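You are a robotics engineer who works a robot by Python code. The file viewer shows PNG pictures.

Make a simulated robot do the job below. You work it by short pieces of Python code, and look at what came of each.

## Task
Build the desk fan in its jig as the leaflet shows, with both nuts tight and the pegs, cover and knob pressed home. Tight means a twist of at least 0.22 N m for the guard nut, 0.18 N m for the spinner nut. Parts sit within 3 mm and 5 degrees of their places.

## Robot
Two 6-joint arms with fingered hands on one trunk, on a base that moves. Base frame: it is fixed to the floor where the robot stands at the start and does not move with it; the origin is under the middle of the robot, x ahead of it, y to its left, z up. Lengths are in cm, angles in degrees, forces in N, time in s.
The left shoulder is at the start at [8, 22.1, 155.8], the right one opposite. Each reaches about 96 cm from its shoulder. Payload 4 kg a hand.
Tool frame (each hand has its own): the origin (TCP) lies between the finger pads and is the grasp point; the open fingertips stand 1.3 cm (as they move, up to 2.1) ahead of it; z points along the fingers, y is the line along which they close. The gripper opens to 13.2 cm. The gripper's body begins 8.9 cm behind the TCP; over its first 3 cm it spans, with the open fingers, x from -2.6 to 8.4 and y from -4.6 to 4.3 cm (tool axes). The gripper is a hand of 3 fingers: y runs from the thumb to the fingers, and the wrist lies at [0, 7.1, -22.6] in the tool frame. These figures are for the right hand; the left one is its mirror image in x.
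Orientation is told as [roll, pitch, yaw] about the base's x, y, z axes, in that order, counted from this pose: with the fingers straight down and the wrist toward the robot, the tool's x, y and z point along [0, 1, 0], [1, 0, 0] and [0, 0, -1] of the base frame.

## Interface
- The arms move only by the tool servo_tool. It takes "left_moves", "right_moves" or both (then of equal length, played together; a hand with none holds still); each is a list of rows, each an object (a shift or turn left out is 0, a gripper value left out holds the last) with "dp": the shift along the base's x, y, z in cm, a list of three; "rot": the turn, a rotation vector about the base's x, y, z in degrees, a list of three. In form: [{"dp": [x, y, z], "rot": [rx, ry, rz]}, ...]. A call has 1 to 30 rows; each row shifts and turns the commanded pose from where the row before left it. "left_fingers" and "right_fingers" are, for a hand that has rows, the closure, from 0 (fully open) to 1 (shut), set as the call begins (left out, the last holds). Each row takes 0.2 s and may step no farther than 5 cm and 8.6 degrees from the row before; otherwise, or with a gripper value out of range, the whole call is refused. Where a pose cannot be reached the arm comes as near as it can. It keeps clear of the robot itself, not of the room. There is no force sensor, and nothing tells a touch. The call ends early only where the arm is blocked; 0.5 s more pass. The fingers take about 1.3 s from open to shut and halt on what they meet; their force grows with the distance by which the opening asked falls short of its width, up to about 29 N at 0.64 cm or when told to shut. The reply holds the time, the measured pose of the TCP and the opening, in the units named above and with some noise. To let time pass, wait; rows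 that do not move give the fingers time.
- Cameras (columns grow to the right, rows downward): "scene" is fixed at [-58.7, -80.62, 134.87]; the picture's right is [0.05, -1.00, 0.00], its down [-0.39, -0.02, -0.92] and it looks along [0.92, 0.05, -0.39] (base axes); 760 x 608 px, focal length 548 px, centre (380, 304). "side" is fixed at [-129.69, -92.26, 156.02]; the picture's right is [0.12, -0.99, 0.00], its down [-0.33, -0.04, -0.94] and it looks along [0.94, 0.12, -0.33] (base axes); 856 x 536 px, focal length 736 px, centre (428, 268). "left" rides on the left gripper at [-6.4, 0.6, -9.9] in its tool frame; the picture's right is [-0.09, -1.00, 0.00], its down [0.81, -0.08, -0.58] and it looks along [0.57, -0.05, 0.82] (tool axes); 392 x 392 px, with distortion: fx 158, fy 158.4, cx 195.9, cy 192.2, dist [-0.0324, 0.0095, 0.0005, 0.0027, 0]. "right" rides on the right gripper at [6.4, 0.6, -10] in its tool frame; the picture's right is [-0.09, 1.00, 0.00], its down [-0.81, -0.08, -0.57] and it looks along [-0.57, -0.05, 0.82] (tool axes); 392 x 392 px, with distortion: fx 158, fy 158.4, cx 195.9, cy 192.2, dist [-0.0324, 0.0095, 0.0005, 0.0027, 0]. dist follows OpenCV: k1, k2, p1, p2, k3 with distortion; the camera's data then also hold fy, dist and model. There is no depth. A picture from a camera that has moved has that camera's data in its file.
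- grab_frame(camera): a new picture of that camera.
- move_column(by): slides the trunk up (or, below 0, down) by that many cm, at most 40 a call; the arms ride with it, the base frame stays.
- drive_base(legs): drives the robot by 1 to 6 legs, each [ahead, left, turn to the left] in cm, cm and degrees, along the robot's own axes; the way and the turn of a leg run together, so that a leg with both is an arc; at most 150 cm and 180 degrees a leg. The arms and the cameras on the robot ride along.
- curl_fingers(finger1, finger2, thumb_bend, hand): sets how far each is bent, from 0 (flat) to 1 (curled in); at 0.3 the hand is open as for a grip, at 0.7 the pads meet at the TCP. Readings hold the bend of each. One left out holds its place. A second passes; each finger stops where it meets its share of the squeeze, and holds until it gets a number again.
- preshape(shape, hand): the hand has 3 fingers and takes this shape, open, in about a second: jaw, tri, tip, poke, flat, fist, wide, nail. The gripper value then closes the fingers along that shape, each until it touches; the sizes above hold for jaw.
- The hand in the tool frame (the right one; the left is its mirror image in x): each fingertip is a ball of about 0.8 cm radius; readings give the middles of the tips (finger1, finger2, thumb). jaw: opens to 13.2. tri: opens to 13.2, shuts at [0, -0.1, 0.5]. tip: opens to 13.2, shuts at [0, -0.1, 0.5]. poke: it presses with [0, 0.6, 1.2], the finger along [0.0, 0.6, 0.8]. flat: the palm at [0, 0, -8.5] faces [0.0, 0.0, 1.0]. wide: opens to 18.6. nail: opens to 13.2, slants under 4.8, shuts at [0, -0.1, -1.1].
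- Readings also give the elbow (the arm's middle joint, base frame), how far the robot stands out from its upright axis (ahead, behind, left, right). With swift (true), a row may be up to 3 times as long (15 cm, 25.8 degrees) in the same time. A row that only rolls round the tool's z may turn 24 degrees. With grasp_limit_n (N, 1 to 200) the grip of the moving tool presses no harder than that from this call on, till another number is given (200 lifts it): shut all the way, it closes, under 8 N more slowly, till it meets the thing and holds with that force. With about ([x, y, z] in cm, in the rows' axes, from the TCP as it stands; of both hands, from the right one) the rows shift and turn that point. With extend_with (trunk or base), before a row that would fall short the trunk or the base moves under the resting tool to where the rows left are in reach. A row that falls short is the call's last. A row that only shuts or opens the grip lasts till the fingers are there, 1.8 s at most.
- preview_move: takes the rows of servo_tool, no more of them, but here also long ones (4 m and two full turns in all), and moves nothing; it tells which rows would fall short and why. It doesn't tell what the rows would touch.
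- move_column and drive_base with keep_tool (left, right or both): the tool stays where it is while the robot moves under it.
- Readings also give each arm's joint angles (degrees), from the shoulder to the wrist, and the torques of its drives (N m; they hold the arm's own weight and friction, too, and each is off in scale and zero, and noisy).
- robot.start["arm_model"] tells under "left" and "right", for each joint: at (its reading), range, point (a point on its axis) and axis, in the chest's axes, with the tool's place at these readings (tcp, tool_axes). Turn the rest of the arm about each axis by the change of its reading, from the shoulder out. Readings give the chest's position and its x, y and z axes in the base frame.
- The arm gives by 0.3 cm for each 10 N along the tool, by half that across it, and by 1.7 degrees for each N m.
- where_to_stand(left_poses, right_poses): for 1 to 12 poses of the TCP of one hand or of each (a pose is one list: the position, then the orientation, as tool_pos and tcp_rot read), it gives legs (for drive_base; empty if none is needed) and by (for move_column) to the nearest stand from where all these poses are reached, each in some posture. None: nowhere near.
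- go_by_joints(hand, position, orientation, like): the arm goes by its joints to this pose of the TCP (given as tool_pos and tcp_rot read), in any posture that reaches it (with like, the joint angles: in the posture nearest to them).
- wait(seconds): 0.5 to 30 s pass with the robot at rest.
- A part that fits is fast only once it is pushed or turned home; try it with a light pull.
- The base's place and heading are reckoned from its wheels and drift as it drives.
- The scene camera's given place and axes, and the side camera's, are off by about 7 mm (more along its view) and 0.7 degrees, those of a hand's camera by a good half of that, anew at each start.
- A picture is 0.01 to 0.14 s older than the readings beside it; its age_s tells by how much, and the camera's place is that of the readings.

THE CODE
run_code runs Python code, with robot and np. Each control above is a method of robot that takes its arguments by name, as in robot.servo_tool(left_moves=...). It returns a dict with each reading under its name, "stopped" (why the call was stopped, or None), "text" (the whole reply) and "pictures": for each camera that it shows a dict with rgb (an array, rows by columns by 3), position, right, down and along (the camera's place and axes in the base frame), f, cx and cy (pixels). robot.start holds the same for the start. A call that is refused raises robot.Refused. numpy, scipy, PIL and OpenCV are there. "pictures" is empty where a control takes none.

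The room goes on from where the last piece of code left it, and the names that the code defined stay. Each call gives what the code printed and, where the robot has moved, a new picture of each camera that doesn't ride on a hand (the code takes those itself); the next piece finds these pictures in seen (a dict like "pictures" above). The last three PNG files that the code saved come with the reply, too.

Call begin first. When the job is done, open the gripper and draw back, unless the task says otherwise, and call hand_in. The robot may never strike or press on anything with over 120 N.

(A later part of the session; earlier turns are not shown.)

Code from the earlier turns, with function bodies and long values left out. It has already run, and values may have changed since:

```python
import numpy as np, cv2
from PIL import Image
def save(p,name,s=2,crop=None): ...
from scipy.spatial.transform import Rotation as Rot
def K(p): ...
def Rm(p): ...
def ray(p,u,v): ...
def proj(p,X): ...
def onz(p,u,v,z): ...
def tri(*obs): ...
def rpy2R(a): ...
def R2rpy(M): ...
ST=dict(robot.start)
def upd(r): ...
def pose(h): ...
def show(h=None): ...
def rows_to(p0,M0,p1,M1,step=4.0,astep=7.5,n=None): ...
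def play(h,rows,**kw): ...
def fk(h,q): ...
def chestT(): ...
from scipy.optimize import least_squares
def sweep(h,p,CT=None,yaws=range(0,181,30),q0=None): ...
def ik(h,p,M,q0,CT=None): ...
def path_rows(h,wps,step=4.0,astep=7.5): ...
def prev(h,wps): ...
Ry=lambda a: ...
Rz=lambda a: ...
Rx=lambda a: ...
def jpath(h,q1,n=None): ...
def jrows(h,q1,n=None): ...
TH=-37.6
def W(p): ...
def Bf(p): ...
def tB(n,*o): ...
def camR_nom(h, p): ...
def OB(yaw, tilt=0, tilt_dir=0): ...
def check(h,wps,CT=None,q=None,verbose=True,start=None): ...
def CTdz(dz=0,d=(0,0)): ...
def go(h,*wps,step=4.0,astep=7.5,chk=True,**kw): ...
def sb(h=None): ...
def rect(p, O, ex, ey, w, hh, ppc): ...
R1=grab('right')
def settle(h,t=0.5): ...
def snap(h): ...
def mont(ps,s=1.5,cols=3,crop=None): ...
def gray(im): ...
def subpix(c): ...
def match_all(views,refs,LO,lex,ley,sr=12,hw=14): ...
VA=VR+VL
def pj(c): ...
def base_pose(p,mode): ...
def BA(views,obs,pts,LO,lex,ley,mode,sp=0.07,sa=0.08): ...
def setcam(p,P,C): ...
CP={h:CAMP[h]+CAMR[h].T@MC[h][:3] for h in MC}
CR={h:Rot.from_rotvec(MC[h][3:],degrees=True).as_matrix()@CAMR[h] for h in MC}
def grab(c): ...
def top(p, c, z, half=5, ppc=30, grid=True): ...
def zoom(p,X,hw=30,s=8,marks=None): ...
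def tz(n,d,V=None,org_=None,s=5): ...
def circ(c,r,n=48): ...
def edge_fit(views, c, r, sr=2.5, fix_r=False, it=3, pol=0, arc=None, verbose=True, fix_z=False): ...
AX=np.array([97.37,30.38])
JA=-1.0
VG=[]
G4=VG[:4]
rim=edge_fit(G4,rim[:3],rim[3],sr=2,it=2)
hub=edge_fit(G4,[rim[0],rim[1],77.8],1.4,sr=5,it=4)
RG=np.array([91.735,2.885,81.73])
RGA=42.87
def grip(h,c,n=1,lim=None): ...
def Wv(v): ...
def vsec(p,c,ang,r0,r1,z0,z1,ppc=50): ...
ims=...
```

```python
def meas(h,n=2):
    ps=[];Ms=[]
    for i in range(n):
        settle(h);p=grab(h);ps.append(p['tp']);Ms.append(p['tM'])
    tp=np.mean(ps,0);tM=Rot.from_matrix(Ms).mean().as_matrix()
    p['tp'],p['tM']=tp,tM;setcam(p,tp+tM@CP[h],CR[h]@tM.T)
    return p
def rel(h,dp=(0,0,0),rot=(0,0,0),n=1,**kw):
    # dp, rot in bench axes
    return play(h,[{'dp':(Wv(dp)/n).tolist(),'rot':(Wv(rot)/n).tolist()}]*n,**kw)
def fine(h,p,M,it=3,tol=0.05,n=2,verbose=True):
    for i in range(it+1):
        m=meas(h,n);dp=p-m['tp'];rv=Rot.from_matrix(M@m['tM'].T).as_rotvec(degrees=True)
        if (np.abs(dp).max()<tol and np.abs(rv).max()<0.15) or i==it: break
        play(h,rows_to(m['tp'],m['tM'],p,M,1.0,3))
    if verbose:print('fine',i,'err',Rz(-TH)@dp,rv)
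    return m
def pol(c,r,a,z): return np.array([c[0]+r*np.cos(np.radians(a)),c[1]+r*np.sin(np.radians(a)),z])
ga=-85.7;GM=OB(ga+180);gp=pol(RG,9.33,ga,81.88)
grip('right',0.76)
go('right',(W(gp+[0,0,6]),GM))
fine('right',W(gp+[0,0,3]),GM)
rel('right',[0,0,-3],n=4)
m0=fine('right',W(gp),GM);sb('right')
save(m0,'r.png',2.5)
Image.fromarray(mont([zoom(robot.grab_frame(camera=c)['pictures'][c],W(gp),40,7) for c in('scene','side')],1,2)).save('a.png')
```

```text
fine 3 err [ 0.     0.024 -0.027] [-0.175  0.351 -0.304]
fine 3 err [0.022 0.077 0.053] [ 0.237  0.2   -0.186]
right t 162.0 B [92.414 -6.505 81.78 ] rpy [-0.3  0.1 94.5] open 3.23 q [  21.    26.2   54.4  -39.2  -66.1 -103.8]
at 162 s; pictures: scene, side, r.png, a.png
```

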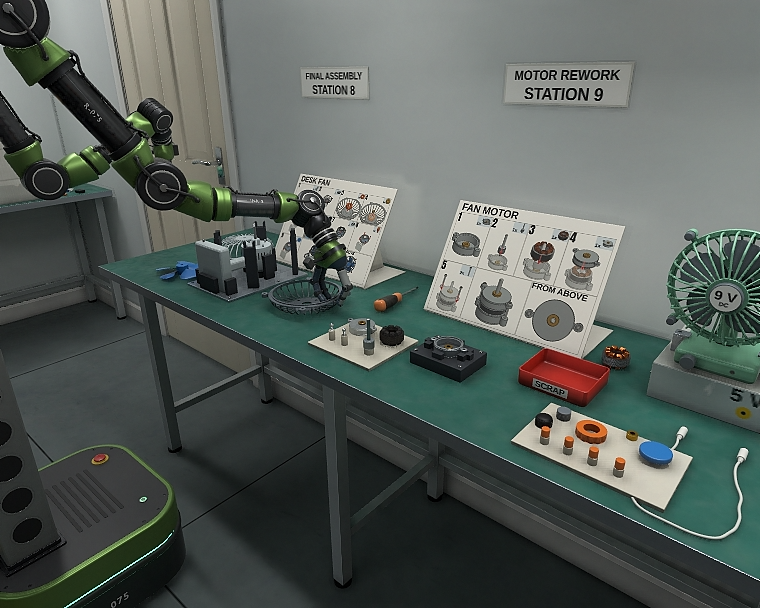

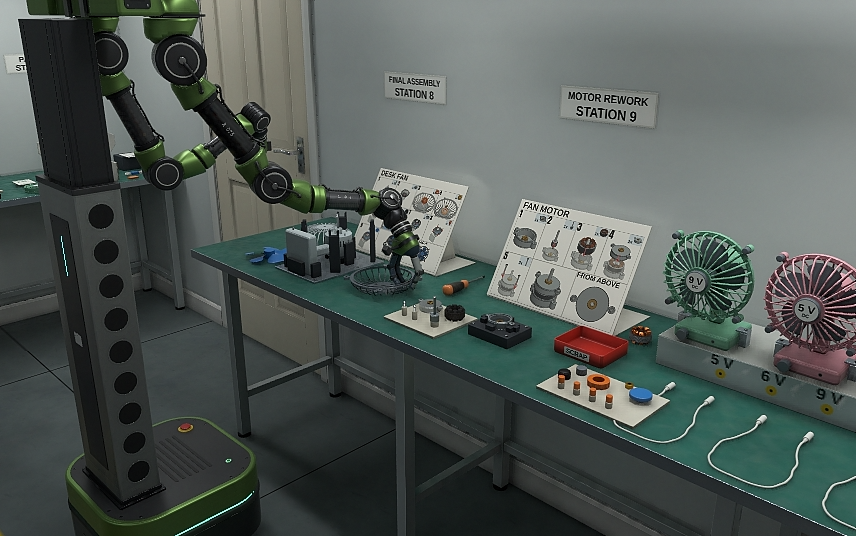

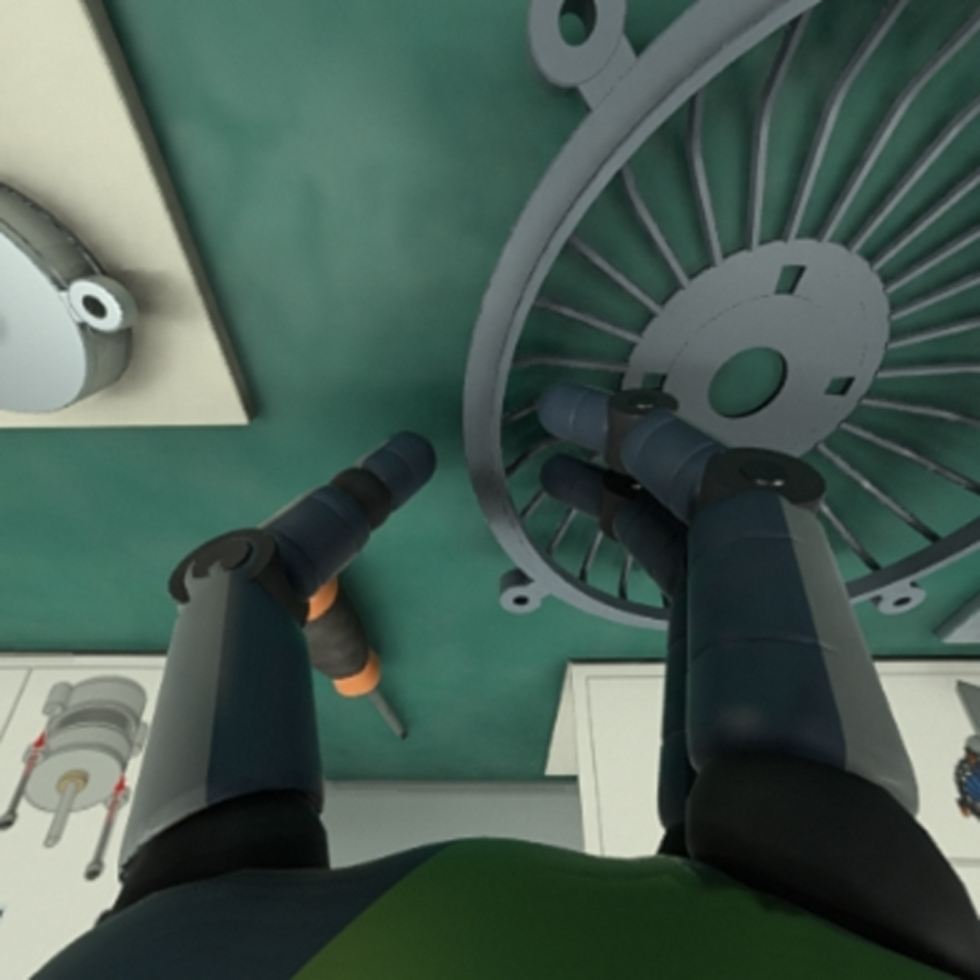

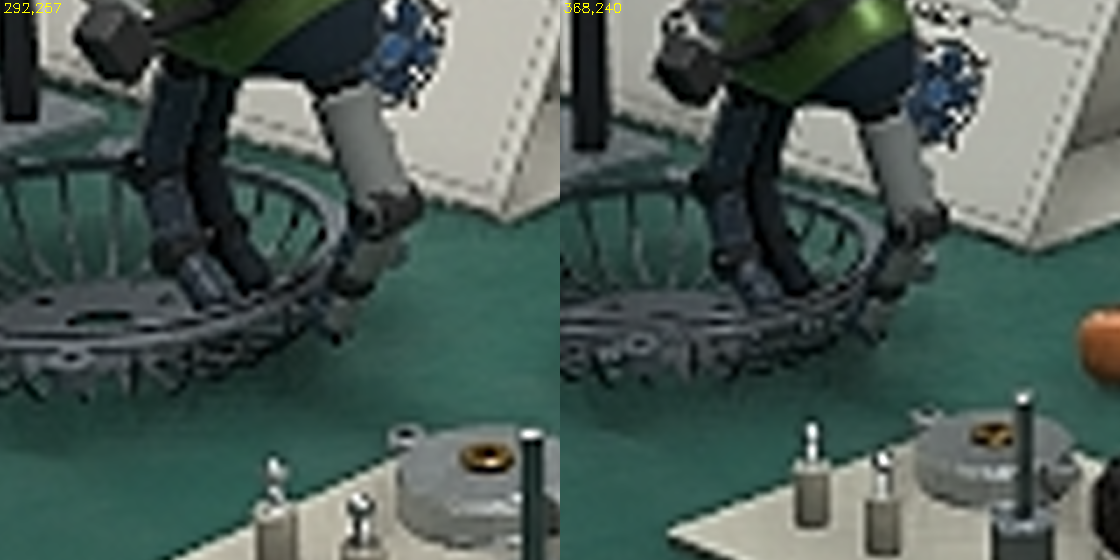

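```python
grip('right',1.0,lim=25);m1=meas('right');print(ST['right_opening'],ST['right_fingertips'])
rel('right',[0,0,1.5],n=4);m2=meas('right');print(ST['right_opening'],ST['right_fingertips'])
def guard_model():
    # circles (r,z,ang range) in guard frame, z=0 at rim top
    P=[]
    def c(cx,cy,z,r,n):
        a=np.arange(n)*2*np.pi/n;return np.c_[cx+r*np.cos(a),cy+r*np.sin(a),np.full(n,z),-np.sin(a),np.cos(a),np.zeros(n)]
    P+=[c(0,0,0,9.85,90),c(0,0,-3.24,1.34,24),c(0,0,-3.28,4.43,48)]
    for k in range(4):
        a=np.radians(45+90*k);P+=[c(10.96*np.cos(a),10.96*np.sin(a),0,0.81,16),c(10.96*np.cos(a),10.96*np.sin(a),0,0.3,8)]
    return np.vstack(P)
RGM=guard_model()
def Tb(c,yaw=0):
    T=np.eye(4);T[:3,:3]=np.array([Wv(e) for e in np.eye(3)]).T@Rz(yaw);T[:3,3]=W(c);return T
def Tt(p): T=np.eye(4);T[:3,:3]=p['tM'];T[:3,3]=p['tp'];return T
def app(T,X): return X[:,:3]@T[:3,:3].T+T[:3,3]
def overlay(p,X,s=2.5,crop=None,col=(255,0,0)):
    im=cv2.warpAffine(np.ascontiguousarray(p['rgb']),np.array([[s,0,0],[0,s,0.]]),(int(p['rgb'].shape[1]*s),int(p['rgb'].shape[0]*s)),flags=cv2.INTER_CUBIC)
    for a,b in proj(p,X):
        if abs(a)<2000 and abs(b)<2000: cv2.circle(im,(int(round(a*s)),int(round(b*s))),1,col,-1)
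    return im if crop is None else im[int(crop[1]*s):int(crop[3]*s),int(crop[0]*s):int(crop[2]*s)]
TG0=Tb(RG,RGA-45)
GinT=np.linalg.inv(Tt(m0))@TG0
Image.fromarray(mont([overlay(m,app(Tt(m)@GinT,RGM),2.5,(150,0,392,280)) for m in(m0,m1,m2)],1,3)).save('a.png')
```

```text
0.69 [[1.16, 0.96, 0.5], [-1.2, 0.99, 0.44], [-0.02, -1.12, 0.29]]
0.69 [[1.16, 0.96, 0.5], [-1.2, 0.99, 0.44], [-0.02, -1.12, 0.29]]
at 167 s; pictures: scene, side, a.png
```

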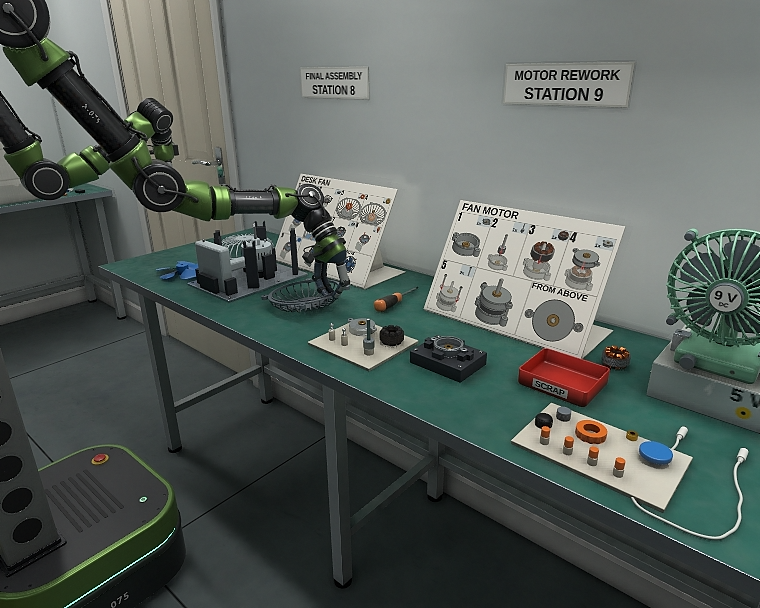

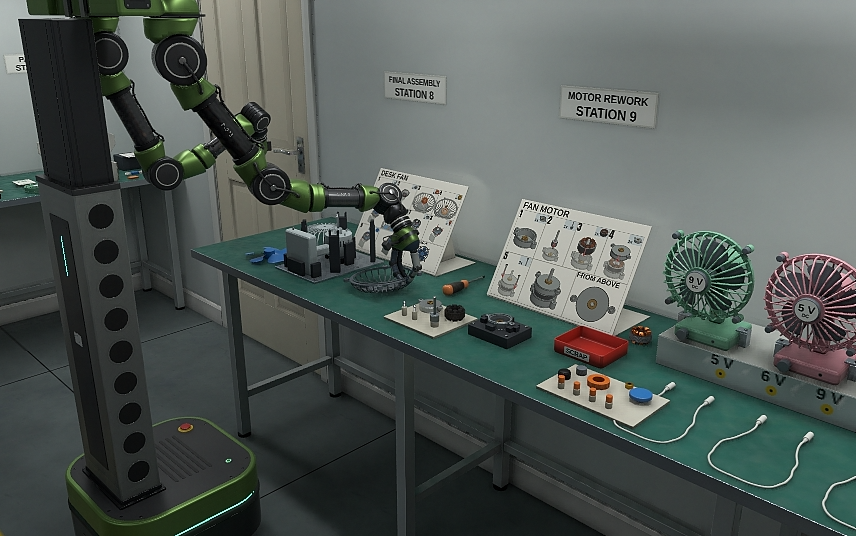

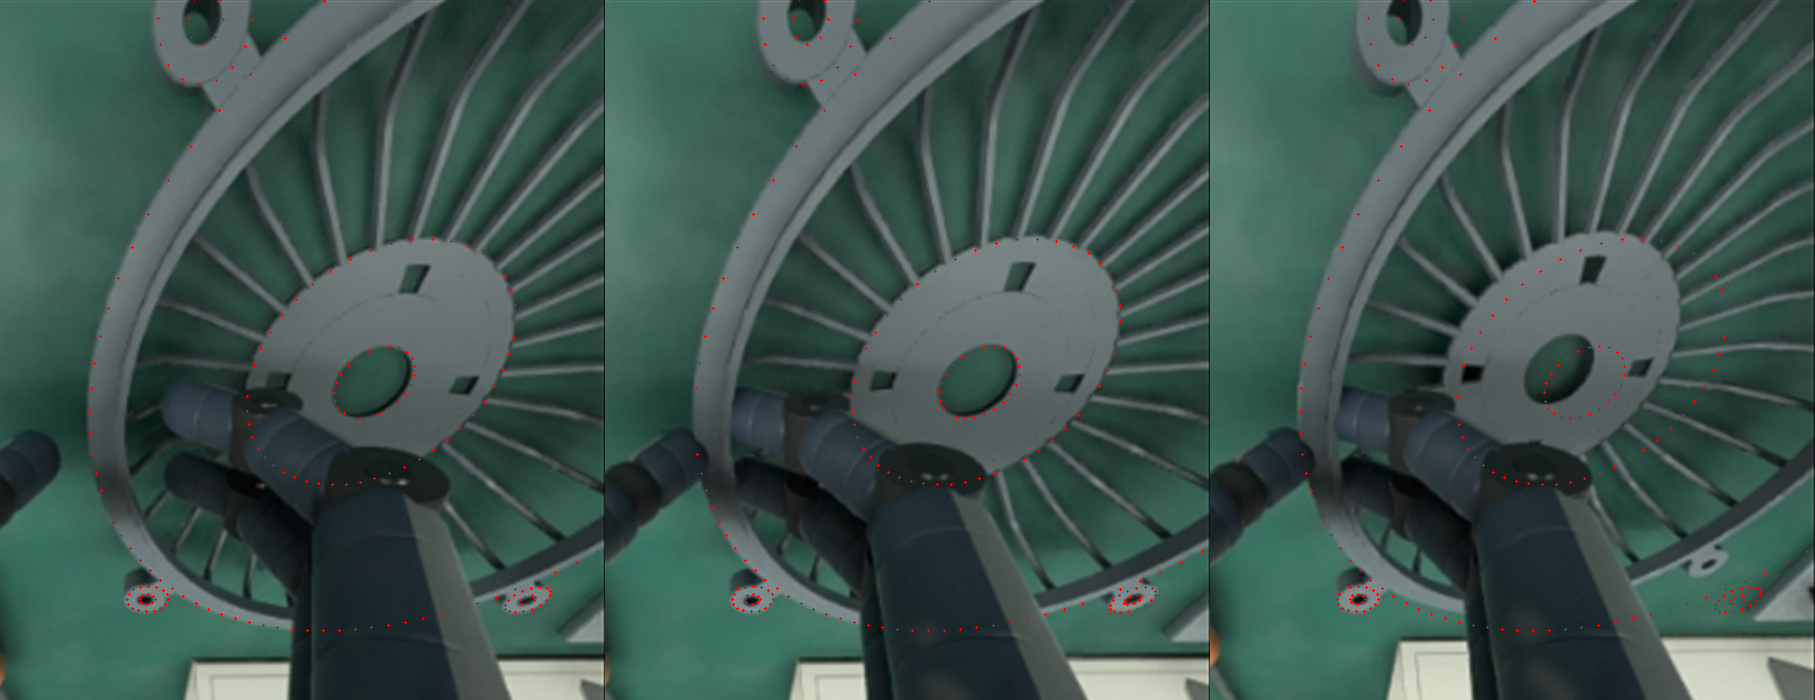

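```python
rel('right',[0,0,-1.5],n=6);settle('right')
grip('right',0.78);settle('right')
rel('right',[0,0,9],n=5)
go('right',(W([91.7,2.9,92]),GM))
upd(robot.preshape(shape='wide',hand='right'));print(ST['right_opening'],ST['right_fingertips'],ST['right_bend'])
for c in(0.1,0.15,0.2,0.25,0.3,0.35):
    grip('right',c);settle('right');print(c,ST['right_opening'],ST['right_fingertips'],ST['right_bend'])
m=meas('right');save(overlay(m,app(TG0,RGM),2.5),'r.png',1)
```

```text
18.38 [[1.18, 9.91, -1.04], [-1.12, 10.01, -1.06], [-0.04, -10.15, -1.3]] [0.05, 0.04, 0.24]
0.1 16.64 [[1.24, 9.25, -0.65], [-1.24, 9.1, -0.6], [-0.03, -9.33, -0.68]] [0.13, 0.14, 0.31]
0.15 15.85 [[1.18, 8.69, -0.35], [-1.25, 8.72, -0.32], [-0.03, -8.73, -0.42]] [0.18, 0.18, 0.31]
0.2 14.86 [[1.17, 8.26, -0.01], [-1.19, 8.28, 0.2], [-0.03, -8.34, -0.13]] [0.23, 0.23, 0.31]
0.25 13.65 [[1.16, 7.63, 0.35], [-1.21, 7.82, 0.27], [0.01, -7.85, 0.21]] [0.27, 0.27, 0.26]
0.3 12.97 [[1.2, 7.29, 0.67], [-1.2, 7.25, 0.55], [0.02, -7.43, 0.45]] [0.31, 0.3, 0.31]
0.35 12.11 [[1.29, 6.89, 0.45], [-1.22, 6.79, 0.55], [-0.03, -6.88, 0.42]] [0.33, 0.34, 0.33]
at 186 s; pictures: scene, side, r.png
```

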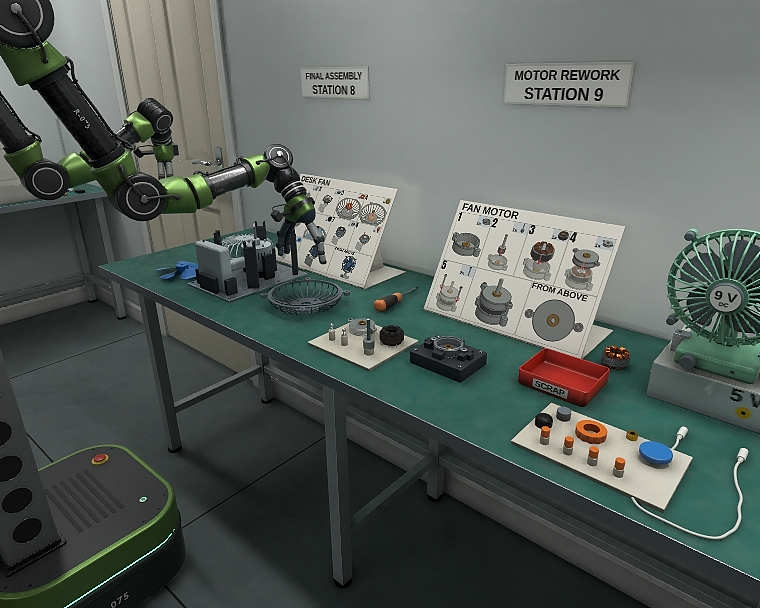

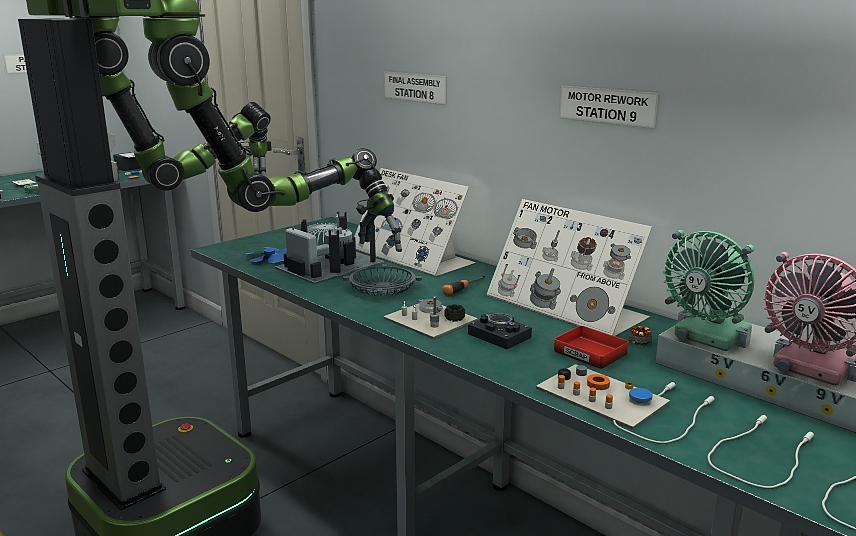

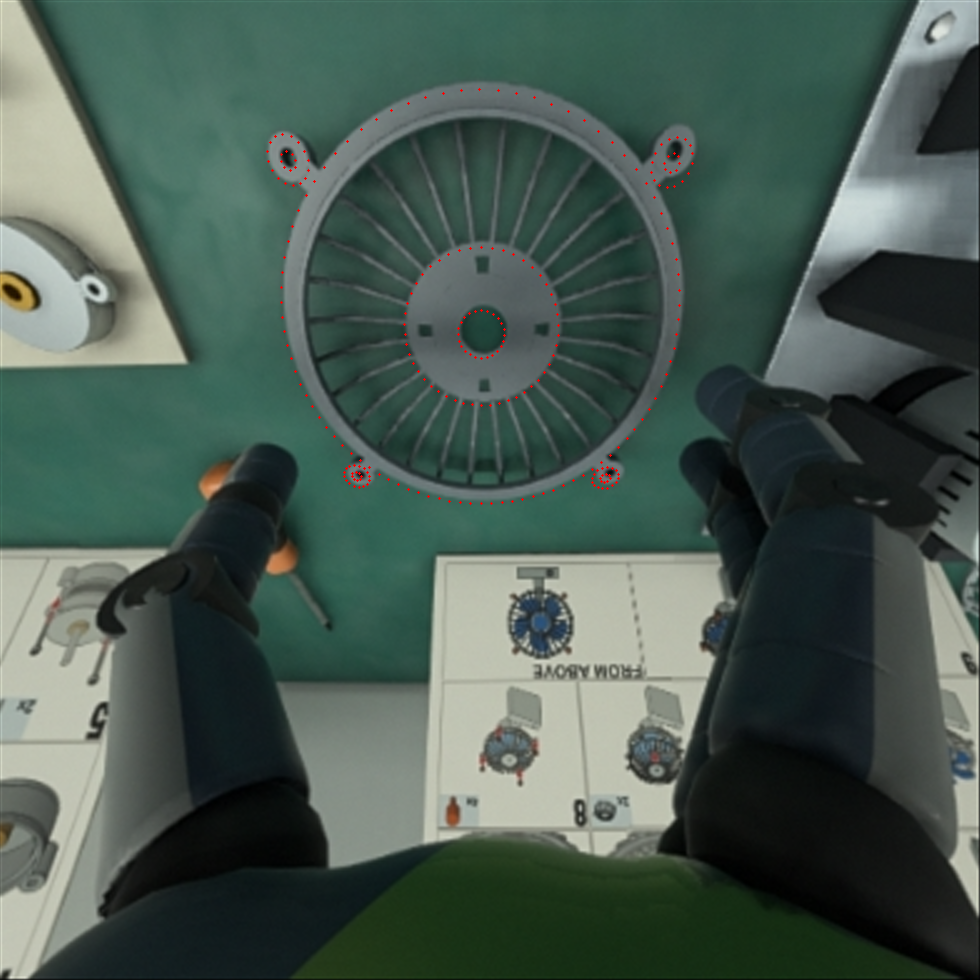

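```python
def fit_model(views,T,model,sr=3,it=4,dof=(0,1,5),masks=None,verbose=True,thr=8,prior=None,fs=0.3):
    # model rows: x,y,z,tx,ty,tz ; T: model->base ; dof in model axes (x,y,z,rx,ry,rz)
    dof=list(dof)
    def upT(T,y):
        x=np.zeros(6);x[dof]=y;D=np.eye(4);D[:3,:3]=Rot.from_rotvec(x[3:],degrees=True).as_matrix();D[:3,3]=x[:3];return T@D
    for k in range(it):
        data=[]
        for iv,p in enumerate(views):
            g=cv2.GaussianBlur(p['rgb'].astype('f4'),(0,0),0.6);H,Wd=g.shape[:2]
            X=app(T,model);uv=proj(p,X);tg=proj(p,app(T,model[:,:3]+0.02*model[:,3:6]))-uv;nr=np.c_[tg[:,1],-tg[:,0]];nr/=np.linalg.norm(nr,axis=1)[:,None]+1e-9
            s=np.arange(-sr-0.5,sr+0.51,0.25);S=np.clip(uv[:,None]+s[None,:,None]*nr[:,None],-5,2000)
            I=cv2.remap(g,S[...,0].astype('f4'),S[...,1].astype('f4'),cv2.INTER_CUBIC)
            d=np.linalg.norm(I[:,4:]-I[:,:-4],axis=2);j=d.argmax(1)
            ok=(d.max(1)>thr)&(j>0)&(j<d.shape[1]-1)&(uv.min(1)>sr+1)&(uv[:,0]<Wd-sr-2)&(uv[:,1]<H-sr-2)&((X-p['position'])@p['along']>1)
            mk=masks[iv] if masks is not None else None
            if mk is not None:
                ok&=~mk[np.clip(uv[:,1].astype(int),0,H-1),np.clip(uv[:,0].astype(int),0,Wd-1)]
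            if ok.sum():data.append((p,model[ok],(uv+s[2:-2][j][:,None]*nr)[ok],nr[ok]))
        f=lambda y:np.concatenate([((proj(p,app(upT(T,y),m_))-e)*n).sum(1) for p,m_,e,n in data])
        s_=least_squares(f,np.zeros(len(dof)),loss='cauchy',f_scale=max(fs,sr/6));T=upT(T,s_.x);sr=max(1.5,sr*0.7)
    if verbose:print('fit',showT(T),'n',len(s_.fun),'med',np.median(abs(s_.fun)).round(2))
    return T
def showT(T):
    D=np.linalg.inv(Tb([0,0,0]))@T;return D[:3,3].round(2),Rot.from_matrix(D[:3,:3]).as_euler('xyz',degrees=True).round(2)
TG0=fit_model([m],TG0,RGM,sr=4)
RG=showT(TG0)[0]
GM=OB(110)
go('right',(W(RG+[0,0,4]),GM));fine('right',W(RG+[0,0,4]),GM,it=1)
rel('right',[0,0,-4.3],n=5)
m0=fine('right',W(RG+[0,0,-0.3]),GM,it=1)
for c in(0.27,0.22,0.17):
    grip('right',c);settle('right');print(c,ST['right_opening'],ST['right_fingertips'],ST['right_bend'])
m1=meas('right')
rel('right',[0,0,1.5],n=4);m2=meas('right');print(ST['right_opening'],ST['right_fingertips'])
GinT=np.linalg.inv(Tt(m0))@TG0
Image.fromarray(mont([overlay(m,app(Tt(m)@GinT,RGM),1.6) for m in(m0,m1,m2)],1,3)).save('a.png')
```

```text
fit (array([91.49,  3.02, 81.73]), array([ 0.  ,  0.  , -1.16])) n 243 med 0.25
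fine 1 err [-0.021 -0.037  0.029] [-0.233  0.191 -0.085]
fine 1 err [-0.035  0.04   0.027] [ 0.109  0.205 -0.062]
0.27 13.59 [[1.16, 7.69, 0.39], [-1.17, 7.65, 0.39], [-0.08, -7.61, 0.33]] [0.29, 0.28, 0.3]
0.22 14.15 [[1.2, 7.95, 0.22], [-1.19, 7.87, 0.11], [-0.08, -7.94, 0.12]] [0.25, 0.26, 0.29]
0.17 13.61 [[1.19, 8.17, 0.08], [-1.21, 8.1, 0.24], [0.01, -7.78, 0.3]] [0.23, 0.23, 0.23]
14.46 [[1.23, 8.71, 0.0], [-1.19, 8.75, -0.01], [0.01, -8.37, -0.39]]
at 204 s; pictures: scene, side, a.png
```

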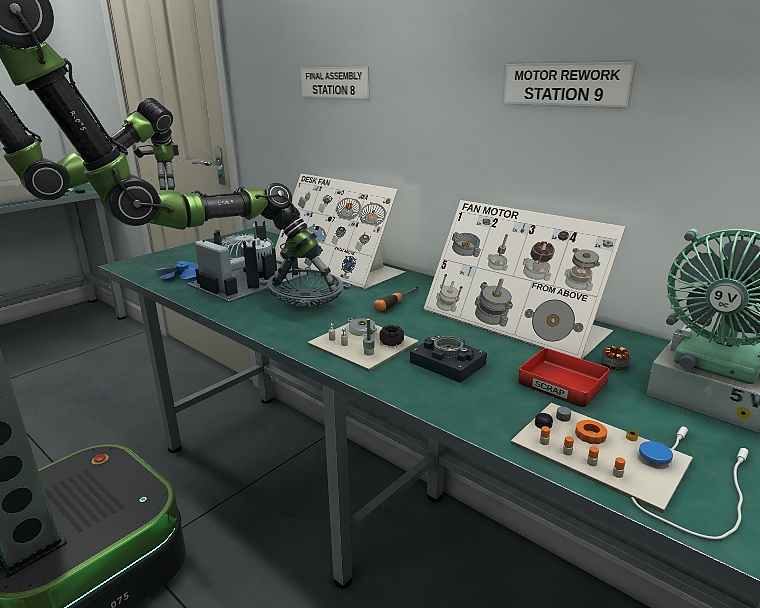

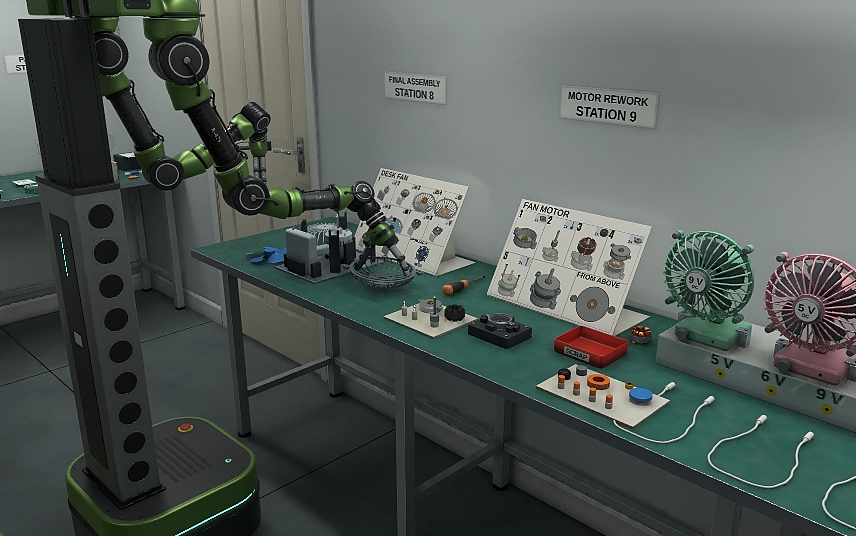

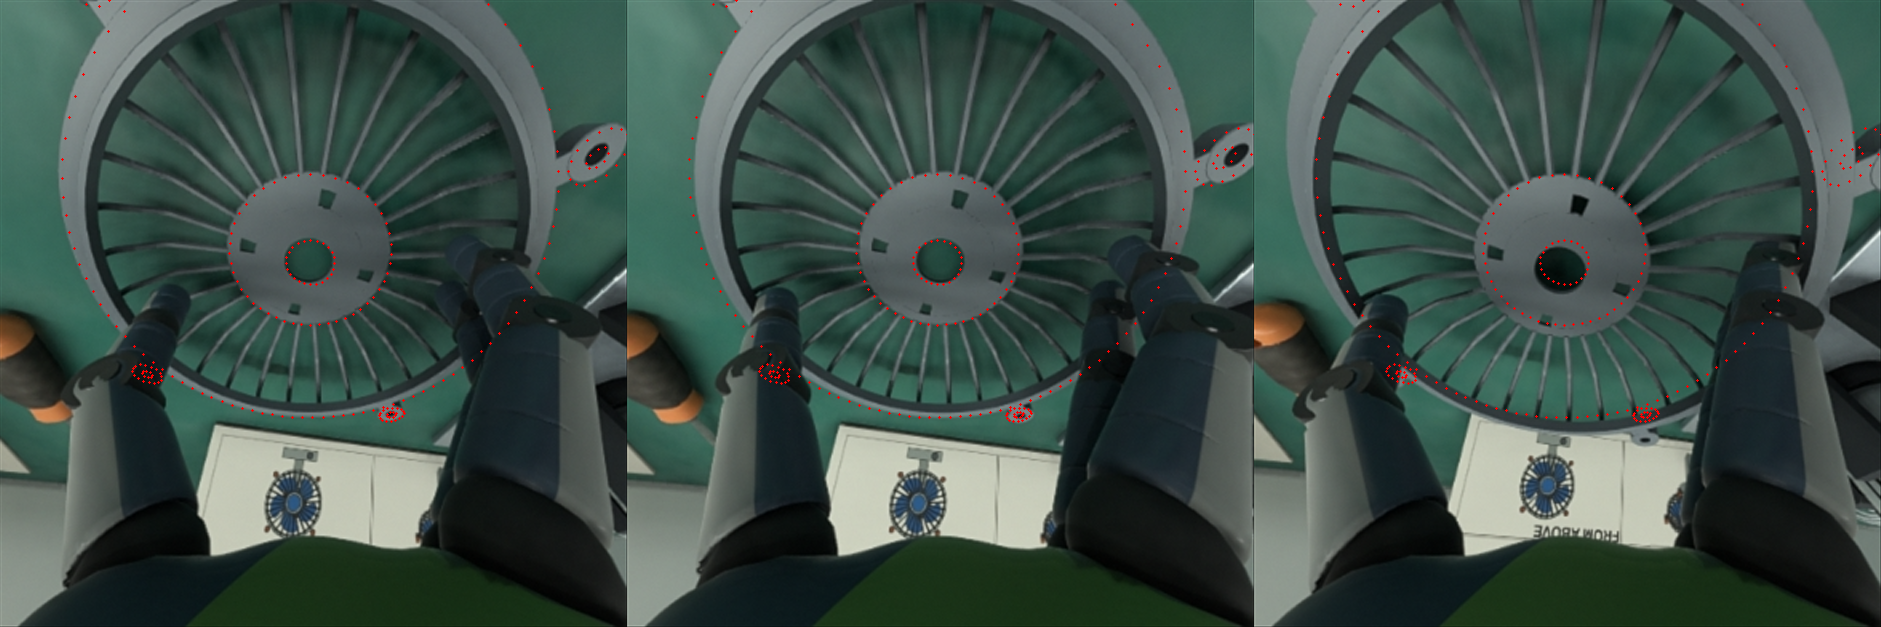

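```python
def handmask(p,thr=None):
    im=p['rgb'].astype(int);r,g,b=im[...,0],im[...,1],im[...,2]
    m=np.zeros(im.shape[:2],bool);m[335:]=True
    return m
ms=[m2]
for i in range(2):
    settle('right',1.5);ms.append(meas('right',1));print(ST['right_opening'],ST['right_fingertips'],ST['right_bend'])
mk=np.zeros((392,392),np.uint8)
cv2.fillPoly(mk,[np.array([(60,178),(105,178),(105,260),(140,345),(250,340),(275,300),(290,200),(305,145),(350,145),(365,200),(391,330),(391,391),(0,391),(15,250)])],1);mk=mk>0
T=Tt(m2)@GinT;T[2,3]+=1.2
Ts=[]
for m in ms:
    T=fit_model([m],T,RGM,sr=7 if m is m2 else 3,it=7,dof=range(6),masks=[mk]);Ts.append(T)
Image.fromarray(np.hstack([overlay(m,app(T,RGM),2.5),cv2.resize(zoom(robot.grab_frame(camera='scene')['pictures']['scene'],T[:3,3],49,10),(980,980))])).save('a.png')
```

```text
14.38 [[1.23, 8.71, 0.0], [-1.23, 8.61, 0.01], [0.03, -8.65, -0.22]] [0.16, 0.16, 0.31]
14.33 [[1.23, 8.71, 0.0], [-1.23, 8.61, 0.01], [0.03, -8.65, -0.22]] [0.16, 0.16, 0.31]
fit (array([91.6 ,  2.64, 84.43]), array([ 4.92,  3.02, -1.17])) n 130 med 0.32
fit (array([91.6 ,  2.59, 84.42]), array([ 4.99,  2.98, -1.1 ])) n 130 med 0.31
fit (array([91.61,  2.59, 84.41]), array([ 5.15,  3.05, -0.92])) n 131 med 0.34
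at 211 s; pictures: scene, side, a.png
```

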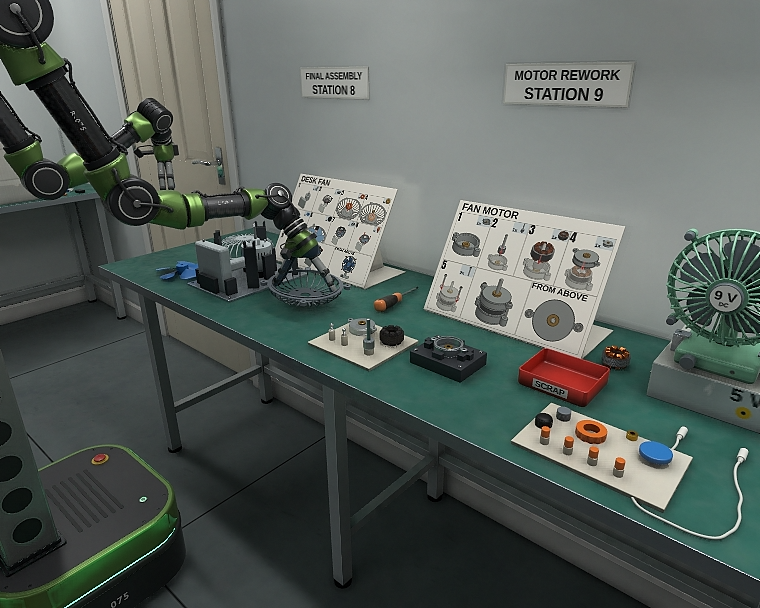

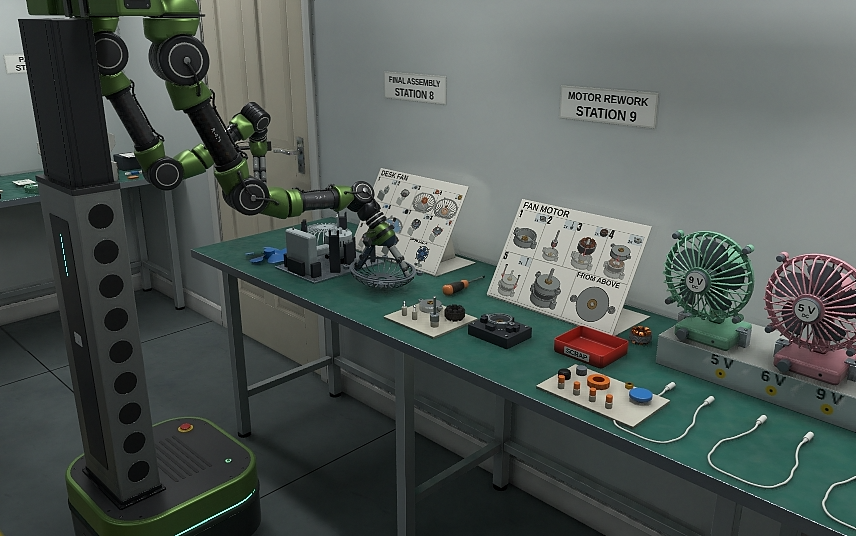

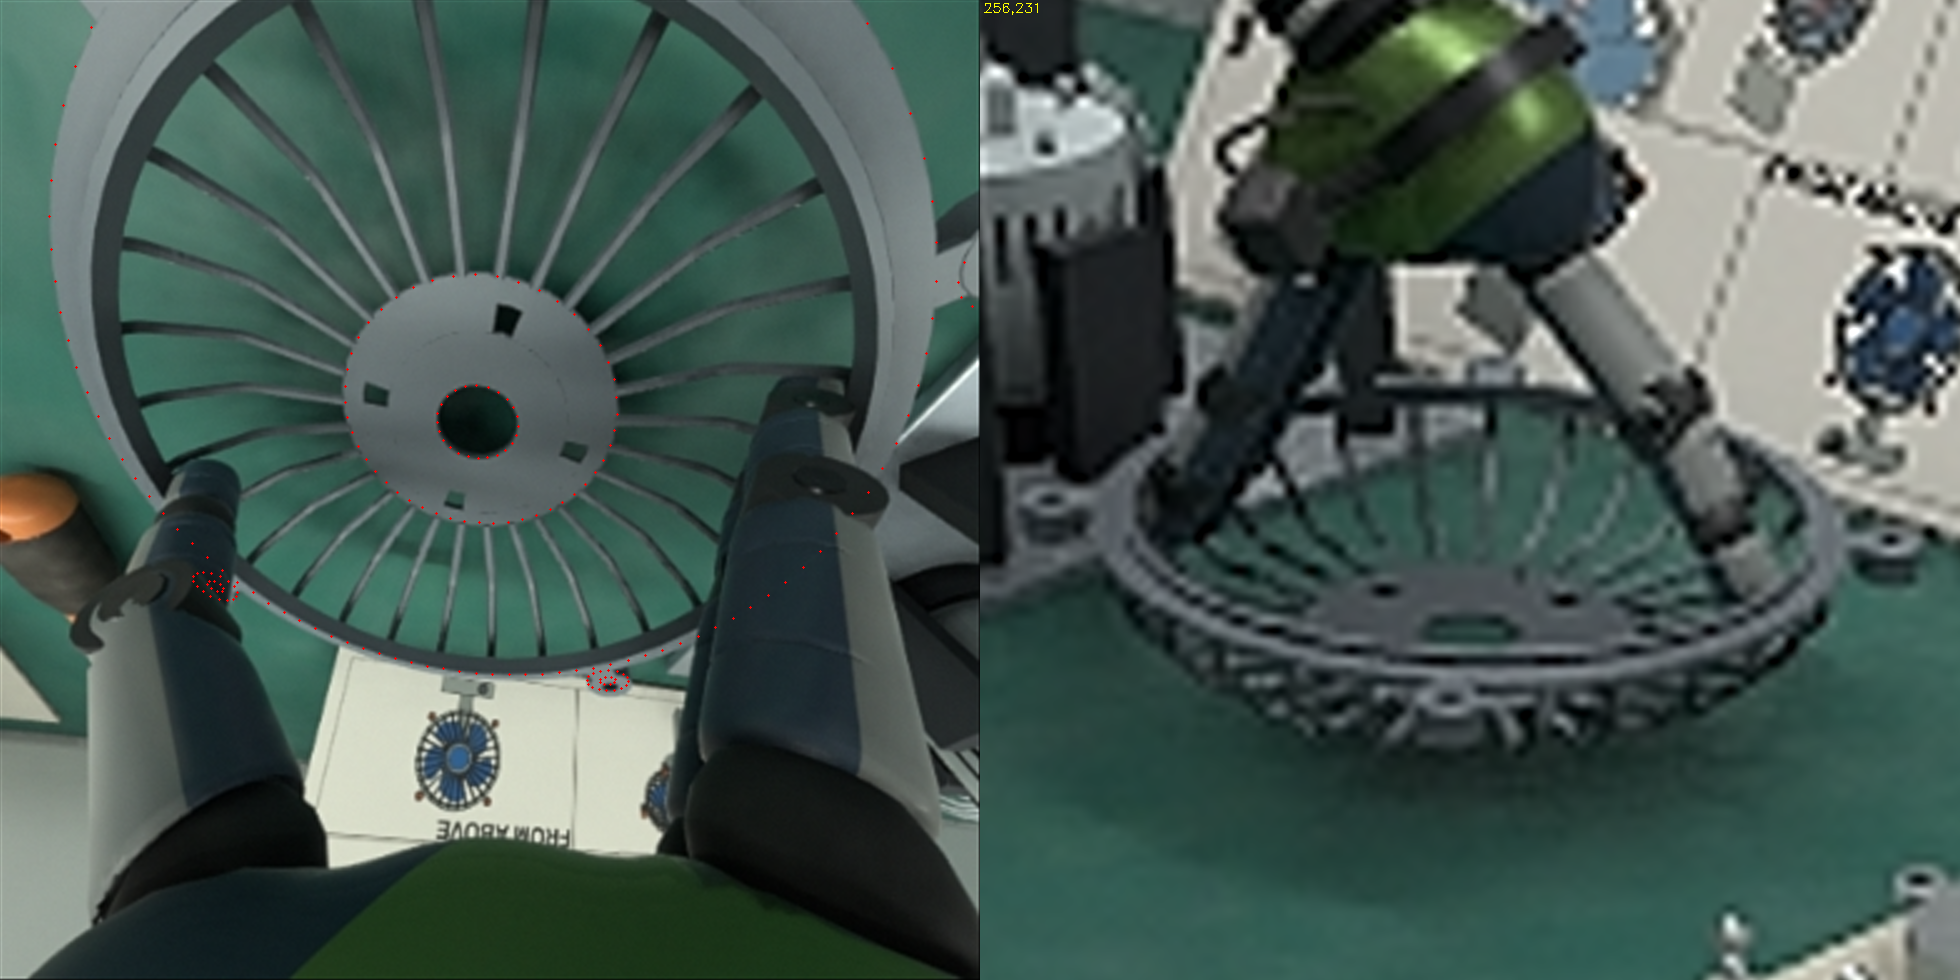

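```python
GinT=np.linalg.inv(Tt(ms[-1]))@T
print('tips in guard',app(np.linalg.inv(GinT),np.array(ST['right_fingertips'])))
def tool_for(Tobj,OinT):
    A=Tobj@np.linalg.inv(OinT);return A[:3,3],A[:3,:3]
rel('right',[0,0,4],n=6)
p,M=tool_for(Tb([91.6,2.6,91],-1),GinT)
print(check('right',[(p,M),tool_for(Tb([92,5,101],-1),GinT),tool_for(Tb([AX[0],AX[1],101],JA),GinT),tool_for(Tb([AX[0],AX[1],92],JA),GinT)]))
go('right',(p,M),step=1.5,astep=1.5)
m=meas('right');T=fit_model([m],Tt(m)@GinT,RGM,sr=4,it=6,dof=range(6),masks=[mk]);GinT=np.linalg.inv(Tt(m))@T
print(ST['right_opening'],ST['right_fingertips'])
save(overlay(m,app(T,RGM),2.5),'r.png',1)
```

```text
tips in guard [[-4.258  8.028 -2.413]
 [-1.927  8.819 -2.369]
 [ 3.037 -7.65  -0.448]]
[  10.   14.    0.   84.  -39.  -74. -117.] 0.0 41
[   7.   16.    0.   97.  -39.  -88. -125.] 0.0 27
[ -21.   29.    0.   77.  -47. -101. -101.] 0.0 14
[-21.  28.   0.  64. -46. -91. -91.] 0.0 24
(np.float64(7.158488508288987e-11), np.float64(13.884785927816495))
fit (array([91.5 ,  2.66, 91.03]), array([0.23, 0.12, 0.69])) n 120 med 0.3
14.16 [[1.23, 8.71, 0.0], [-1.23, 8.61, 0.01], [0.03, -8.65, -0.22]]
at 218 s; pictures: scene, side, r.png
```

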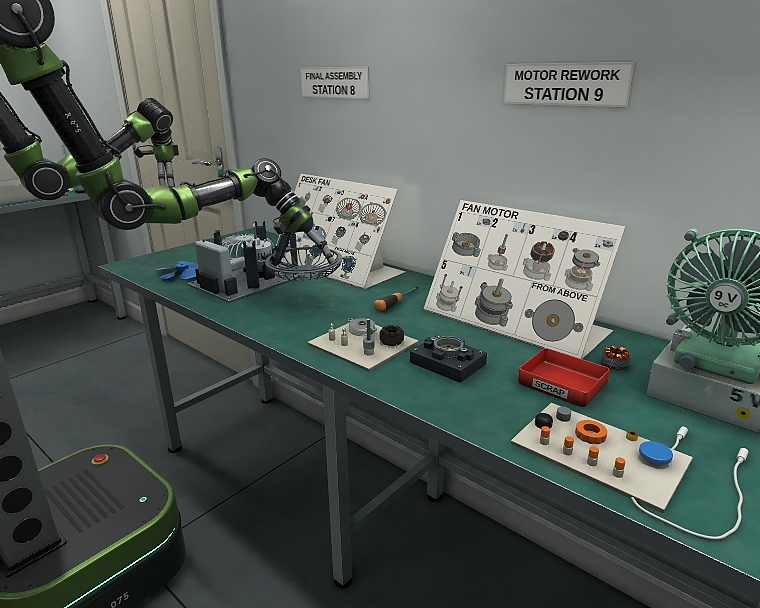

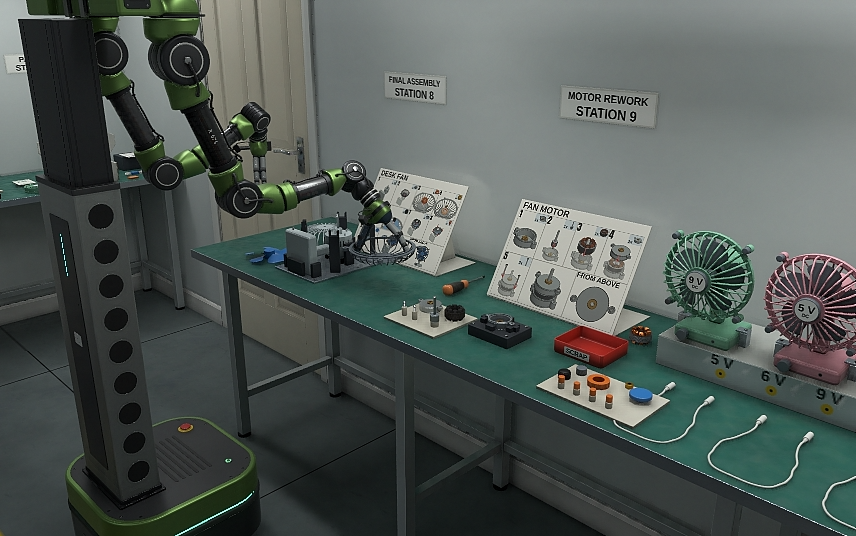

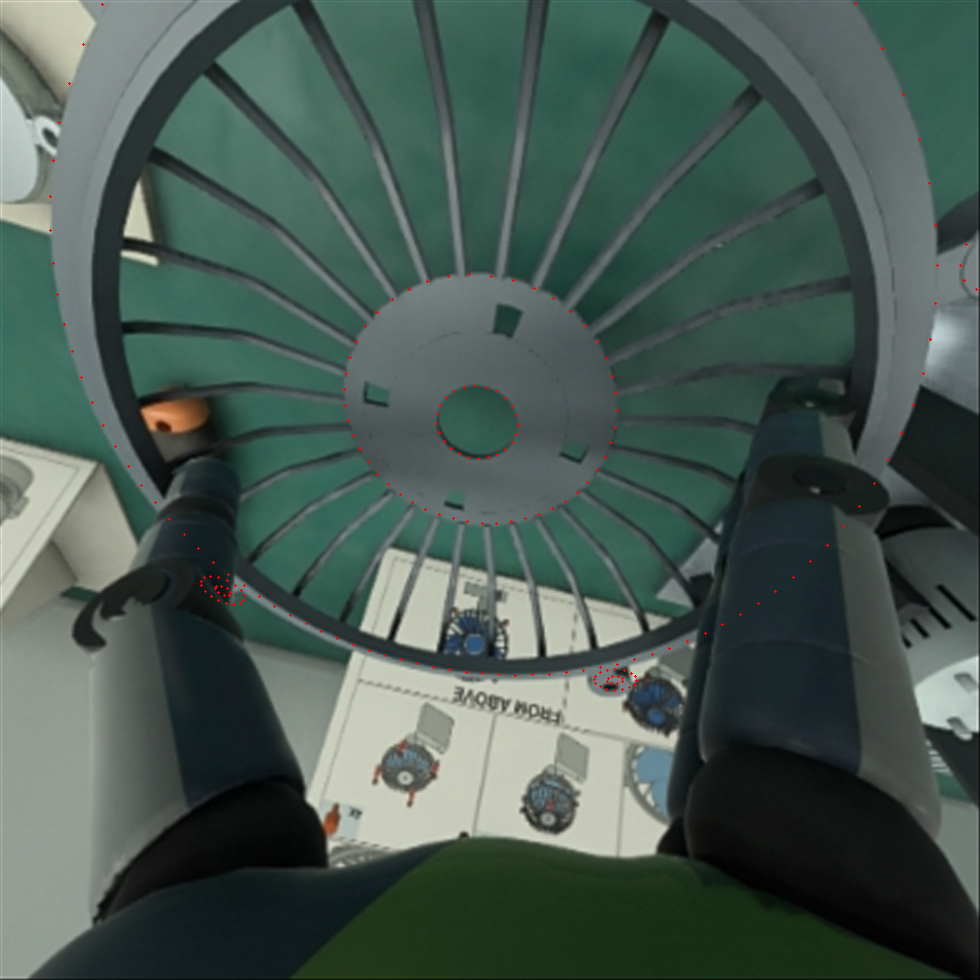

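```python
def seg(a,b,n):
    a=np.array(a,float);b=np.array(b,float);t=(np.arange(n)+0.5)/n;d=(b-a)/np.linalg.norm(b-a)
    return np.c_[a+t[:,None]*(b-a),np.tile(d,(n,1))]
def rotm(Mo,a): return np.c_[Mo[:,:3]@Rz(a).T,Mo[:,3:]@Rz(a).T]
sl=[]
for k in range(4):
    for sg in(1,-1): sl.append(rotm(seg([3.1,0,-3.24],[3.7,0,-3.24],4),90*k+sg*6.2))
for k in range(28):
    for sg in(1,-1): sl.append(rotm(seg([4.8,0.12*sg,-3.1],[7.2,0.12*sg,-3.1],3),45+k*360/28))
RGM2=np.vstack([RGM]+sl)
print('table check');fit_model(VG[:4],Tb([91.735,2.885,81.73],-2.13),RGM2,sr=1.5,it=3,dof=range(6))
T=fit_model([m],Tt(m)@GinT@np.block([[Rz(-1.3),np.zeros((3,1))],[np.zeros((1,3)),1]]),RGM2,sr=2,it=5,dof=range(6),masks=[mk]);GinT=np.linalg.inv(Tt(m))@T
go('right',tool_for(Tb([92,3,101],-1),GinT),tool_for(Tb([AX[0],AX[1],101],JA),GinT),step=2,astep=2)
go('left',(W([93,56,100]),OB(-150,15,-90)),(W([95,52,96]),OB(-160,28,-90)))
m=fine('right',*tool_for(Tb([AX[0],AX[1],100],JA),GinT),it=2)
T=fit_model([m],Tt(m)@GinT,RGM2,sr=2,it=4,dof=range(6),masks=[mk])
ml=meas('left',1)
tipX=W([AX[0],AX[1],95.02])
Image.fromarray(np.hstack([overlay(m,np.vstack([app(T,RGM2),circ([*AX,95.02],0.4,12)]),2.3),overlay(ml,app(T,RGM),2.3)])).save('a.png')
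```

```text
table check
fit (array([91.73,  2.89, 81.73]), array([-0.21, -0.04, -2.14])) n 1544 med 0.25
fit (array([91.49,  2.67, 91.04]), array([-0.01,  0.05, -0.87])) n 293 med 0.38
fine 2 err [ 0.028  0.041 -0.057] [ 0.007 -0.102  0.351]
fit (array([ 97.44,  30.52, 100.03]), array([ 0.09, -0.29, -0.34])) n 192 med 0.45
at 234 s; pictures: scene, side, a.png
```

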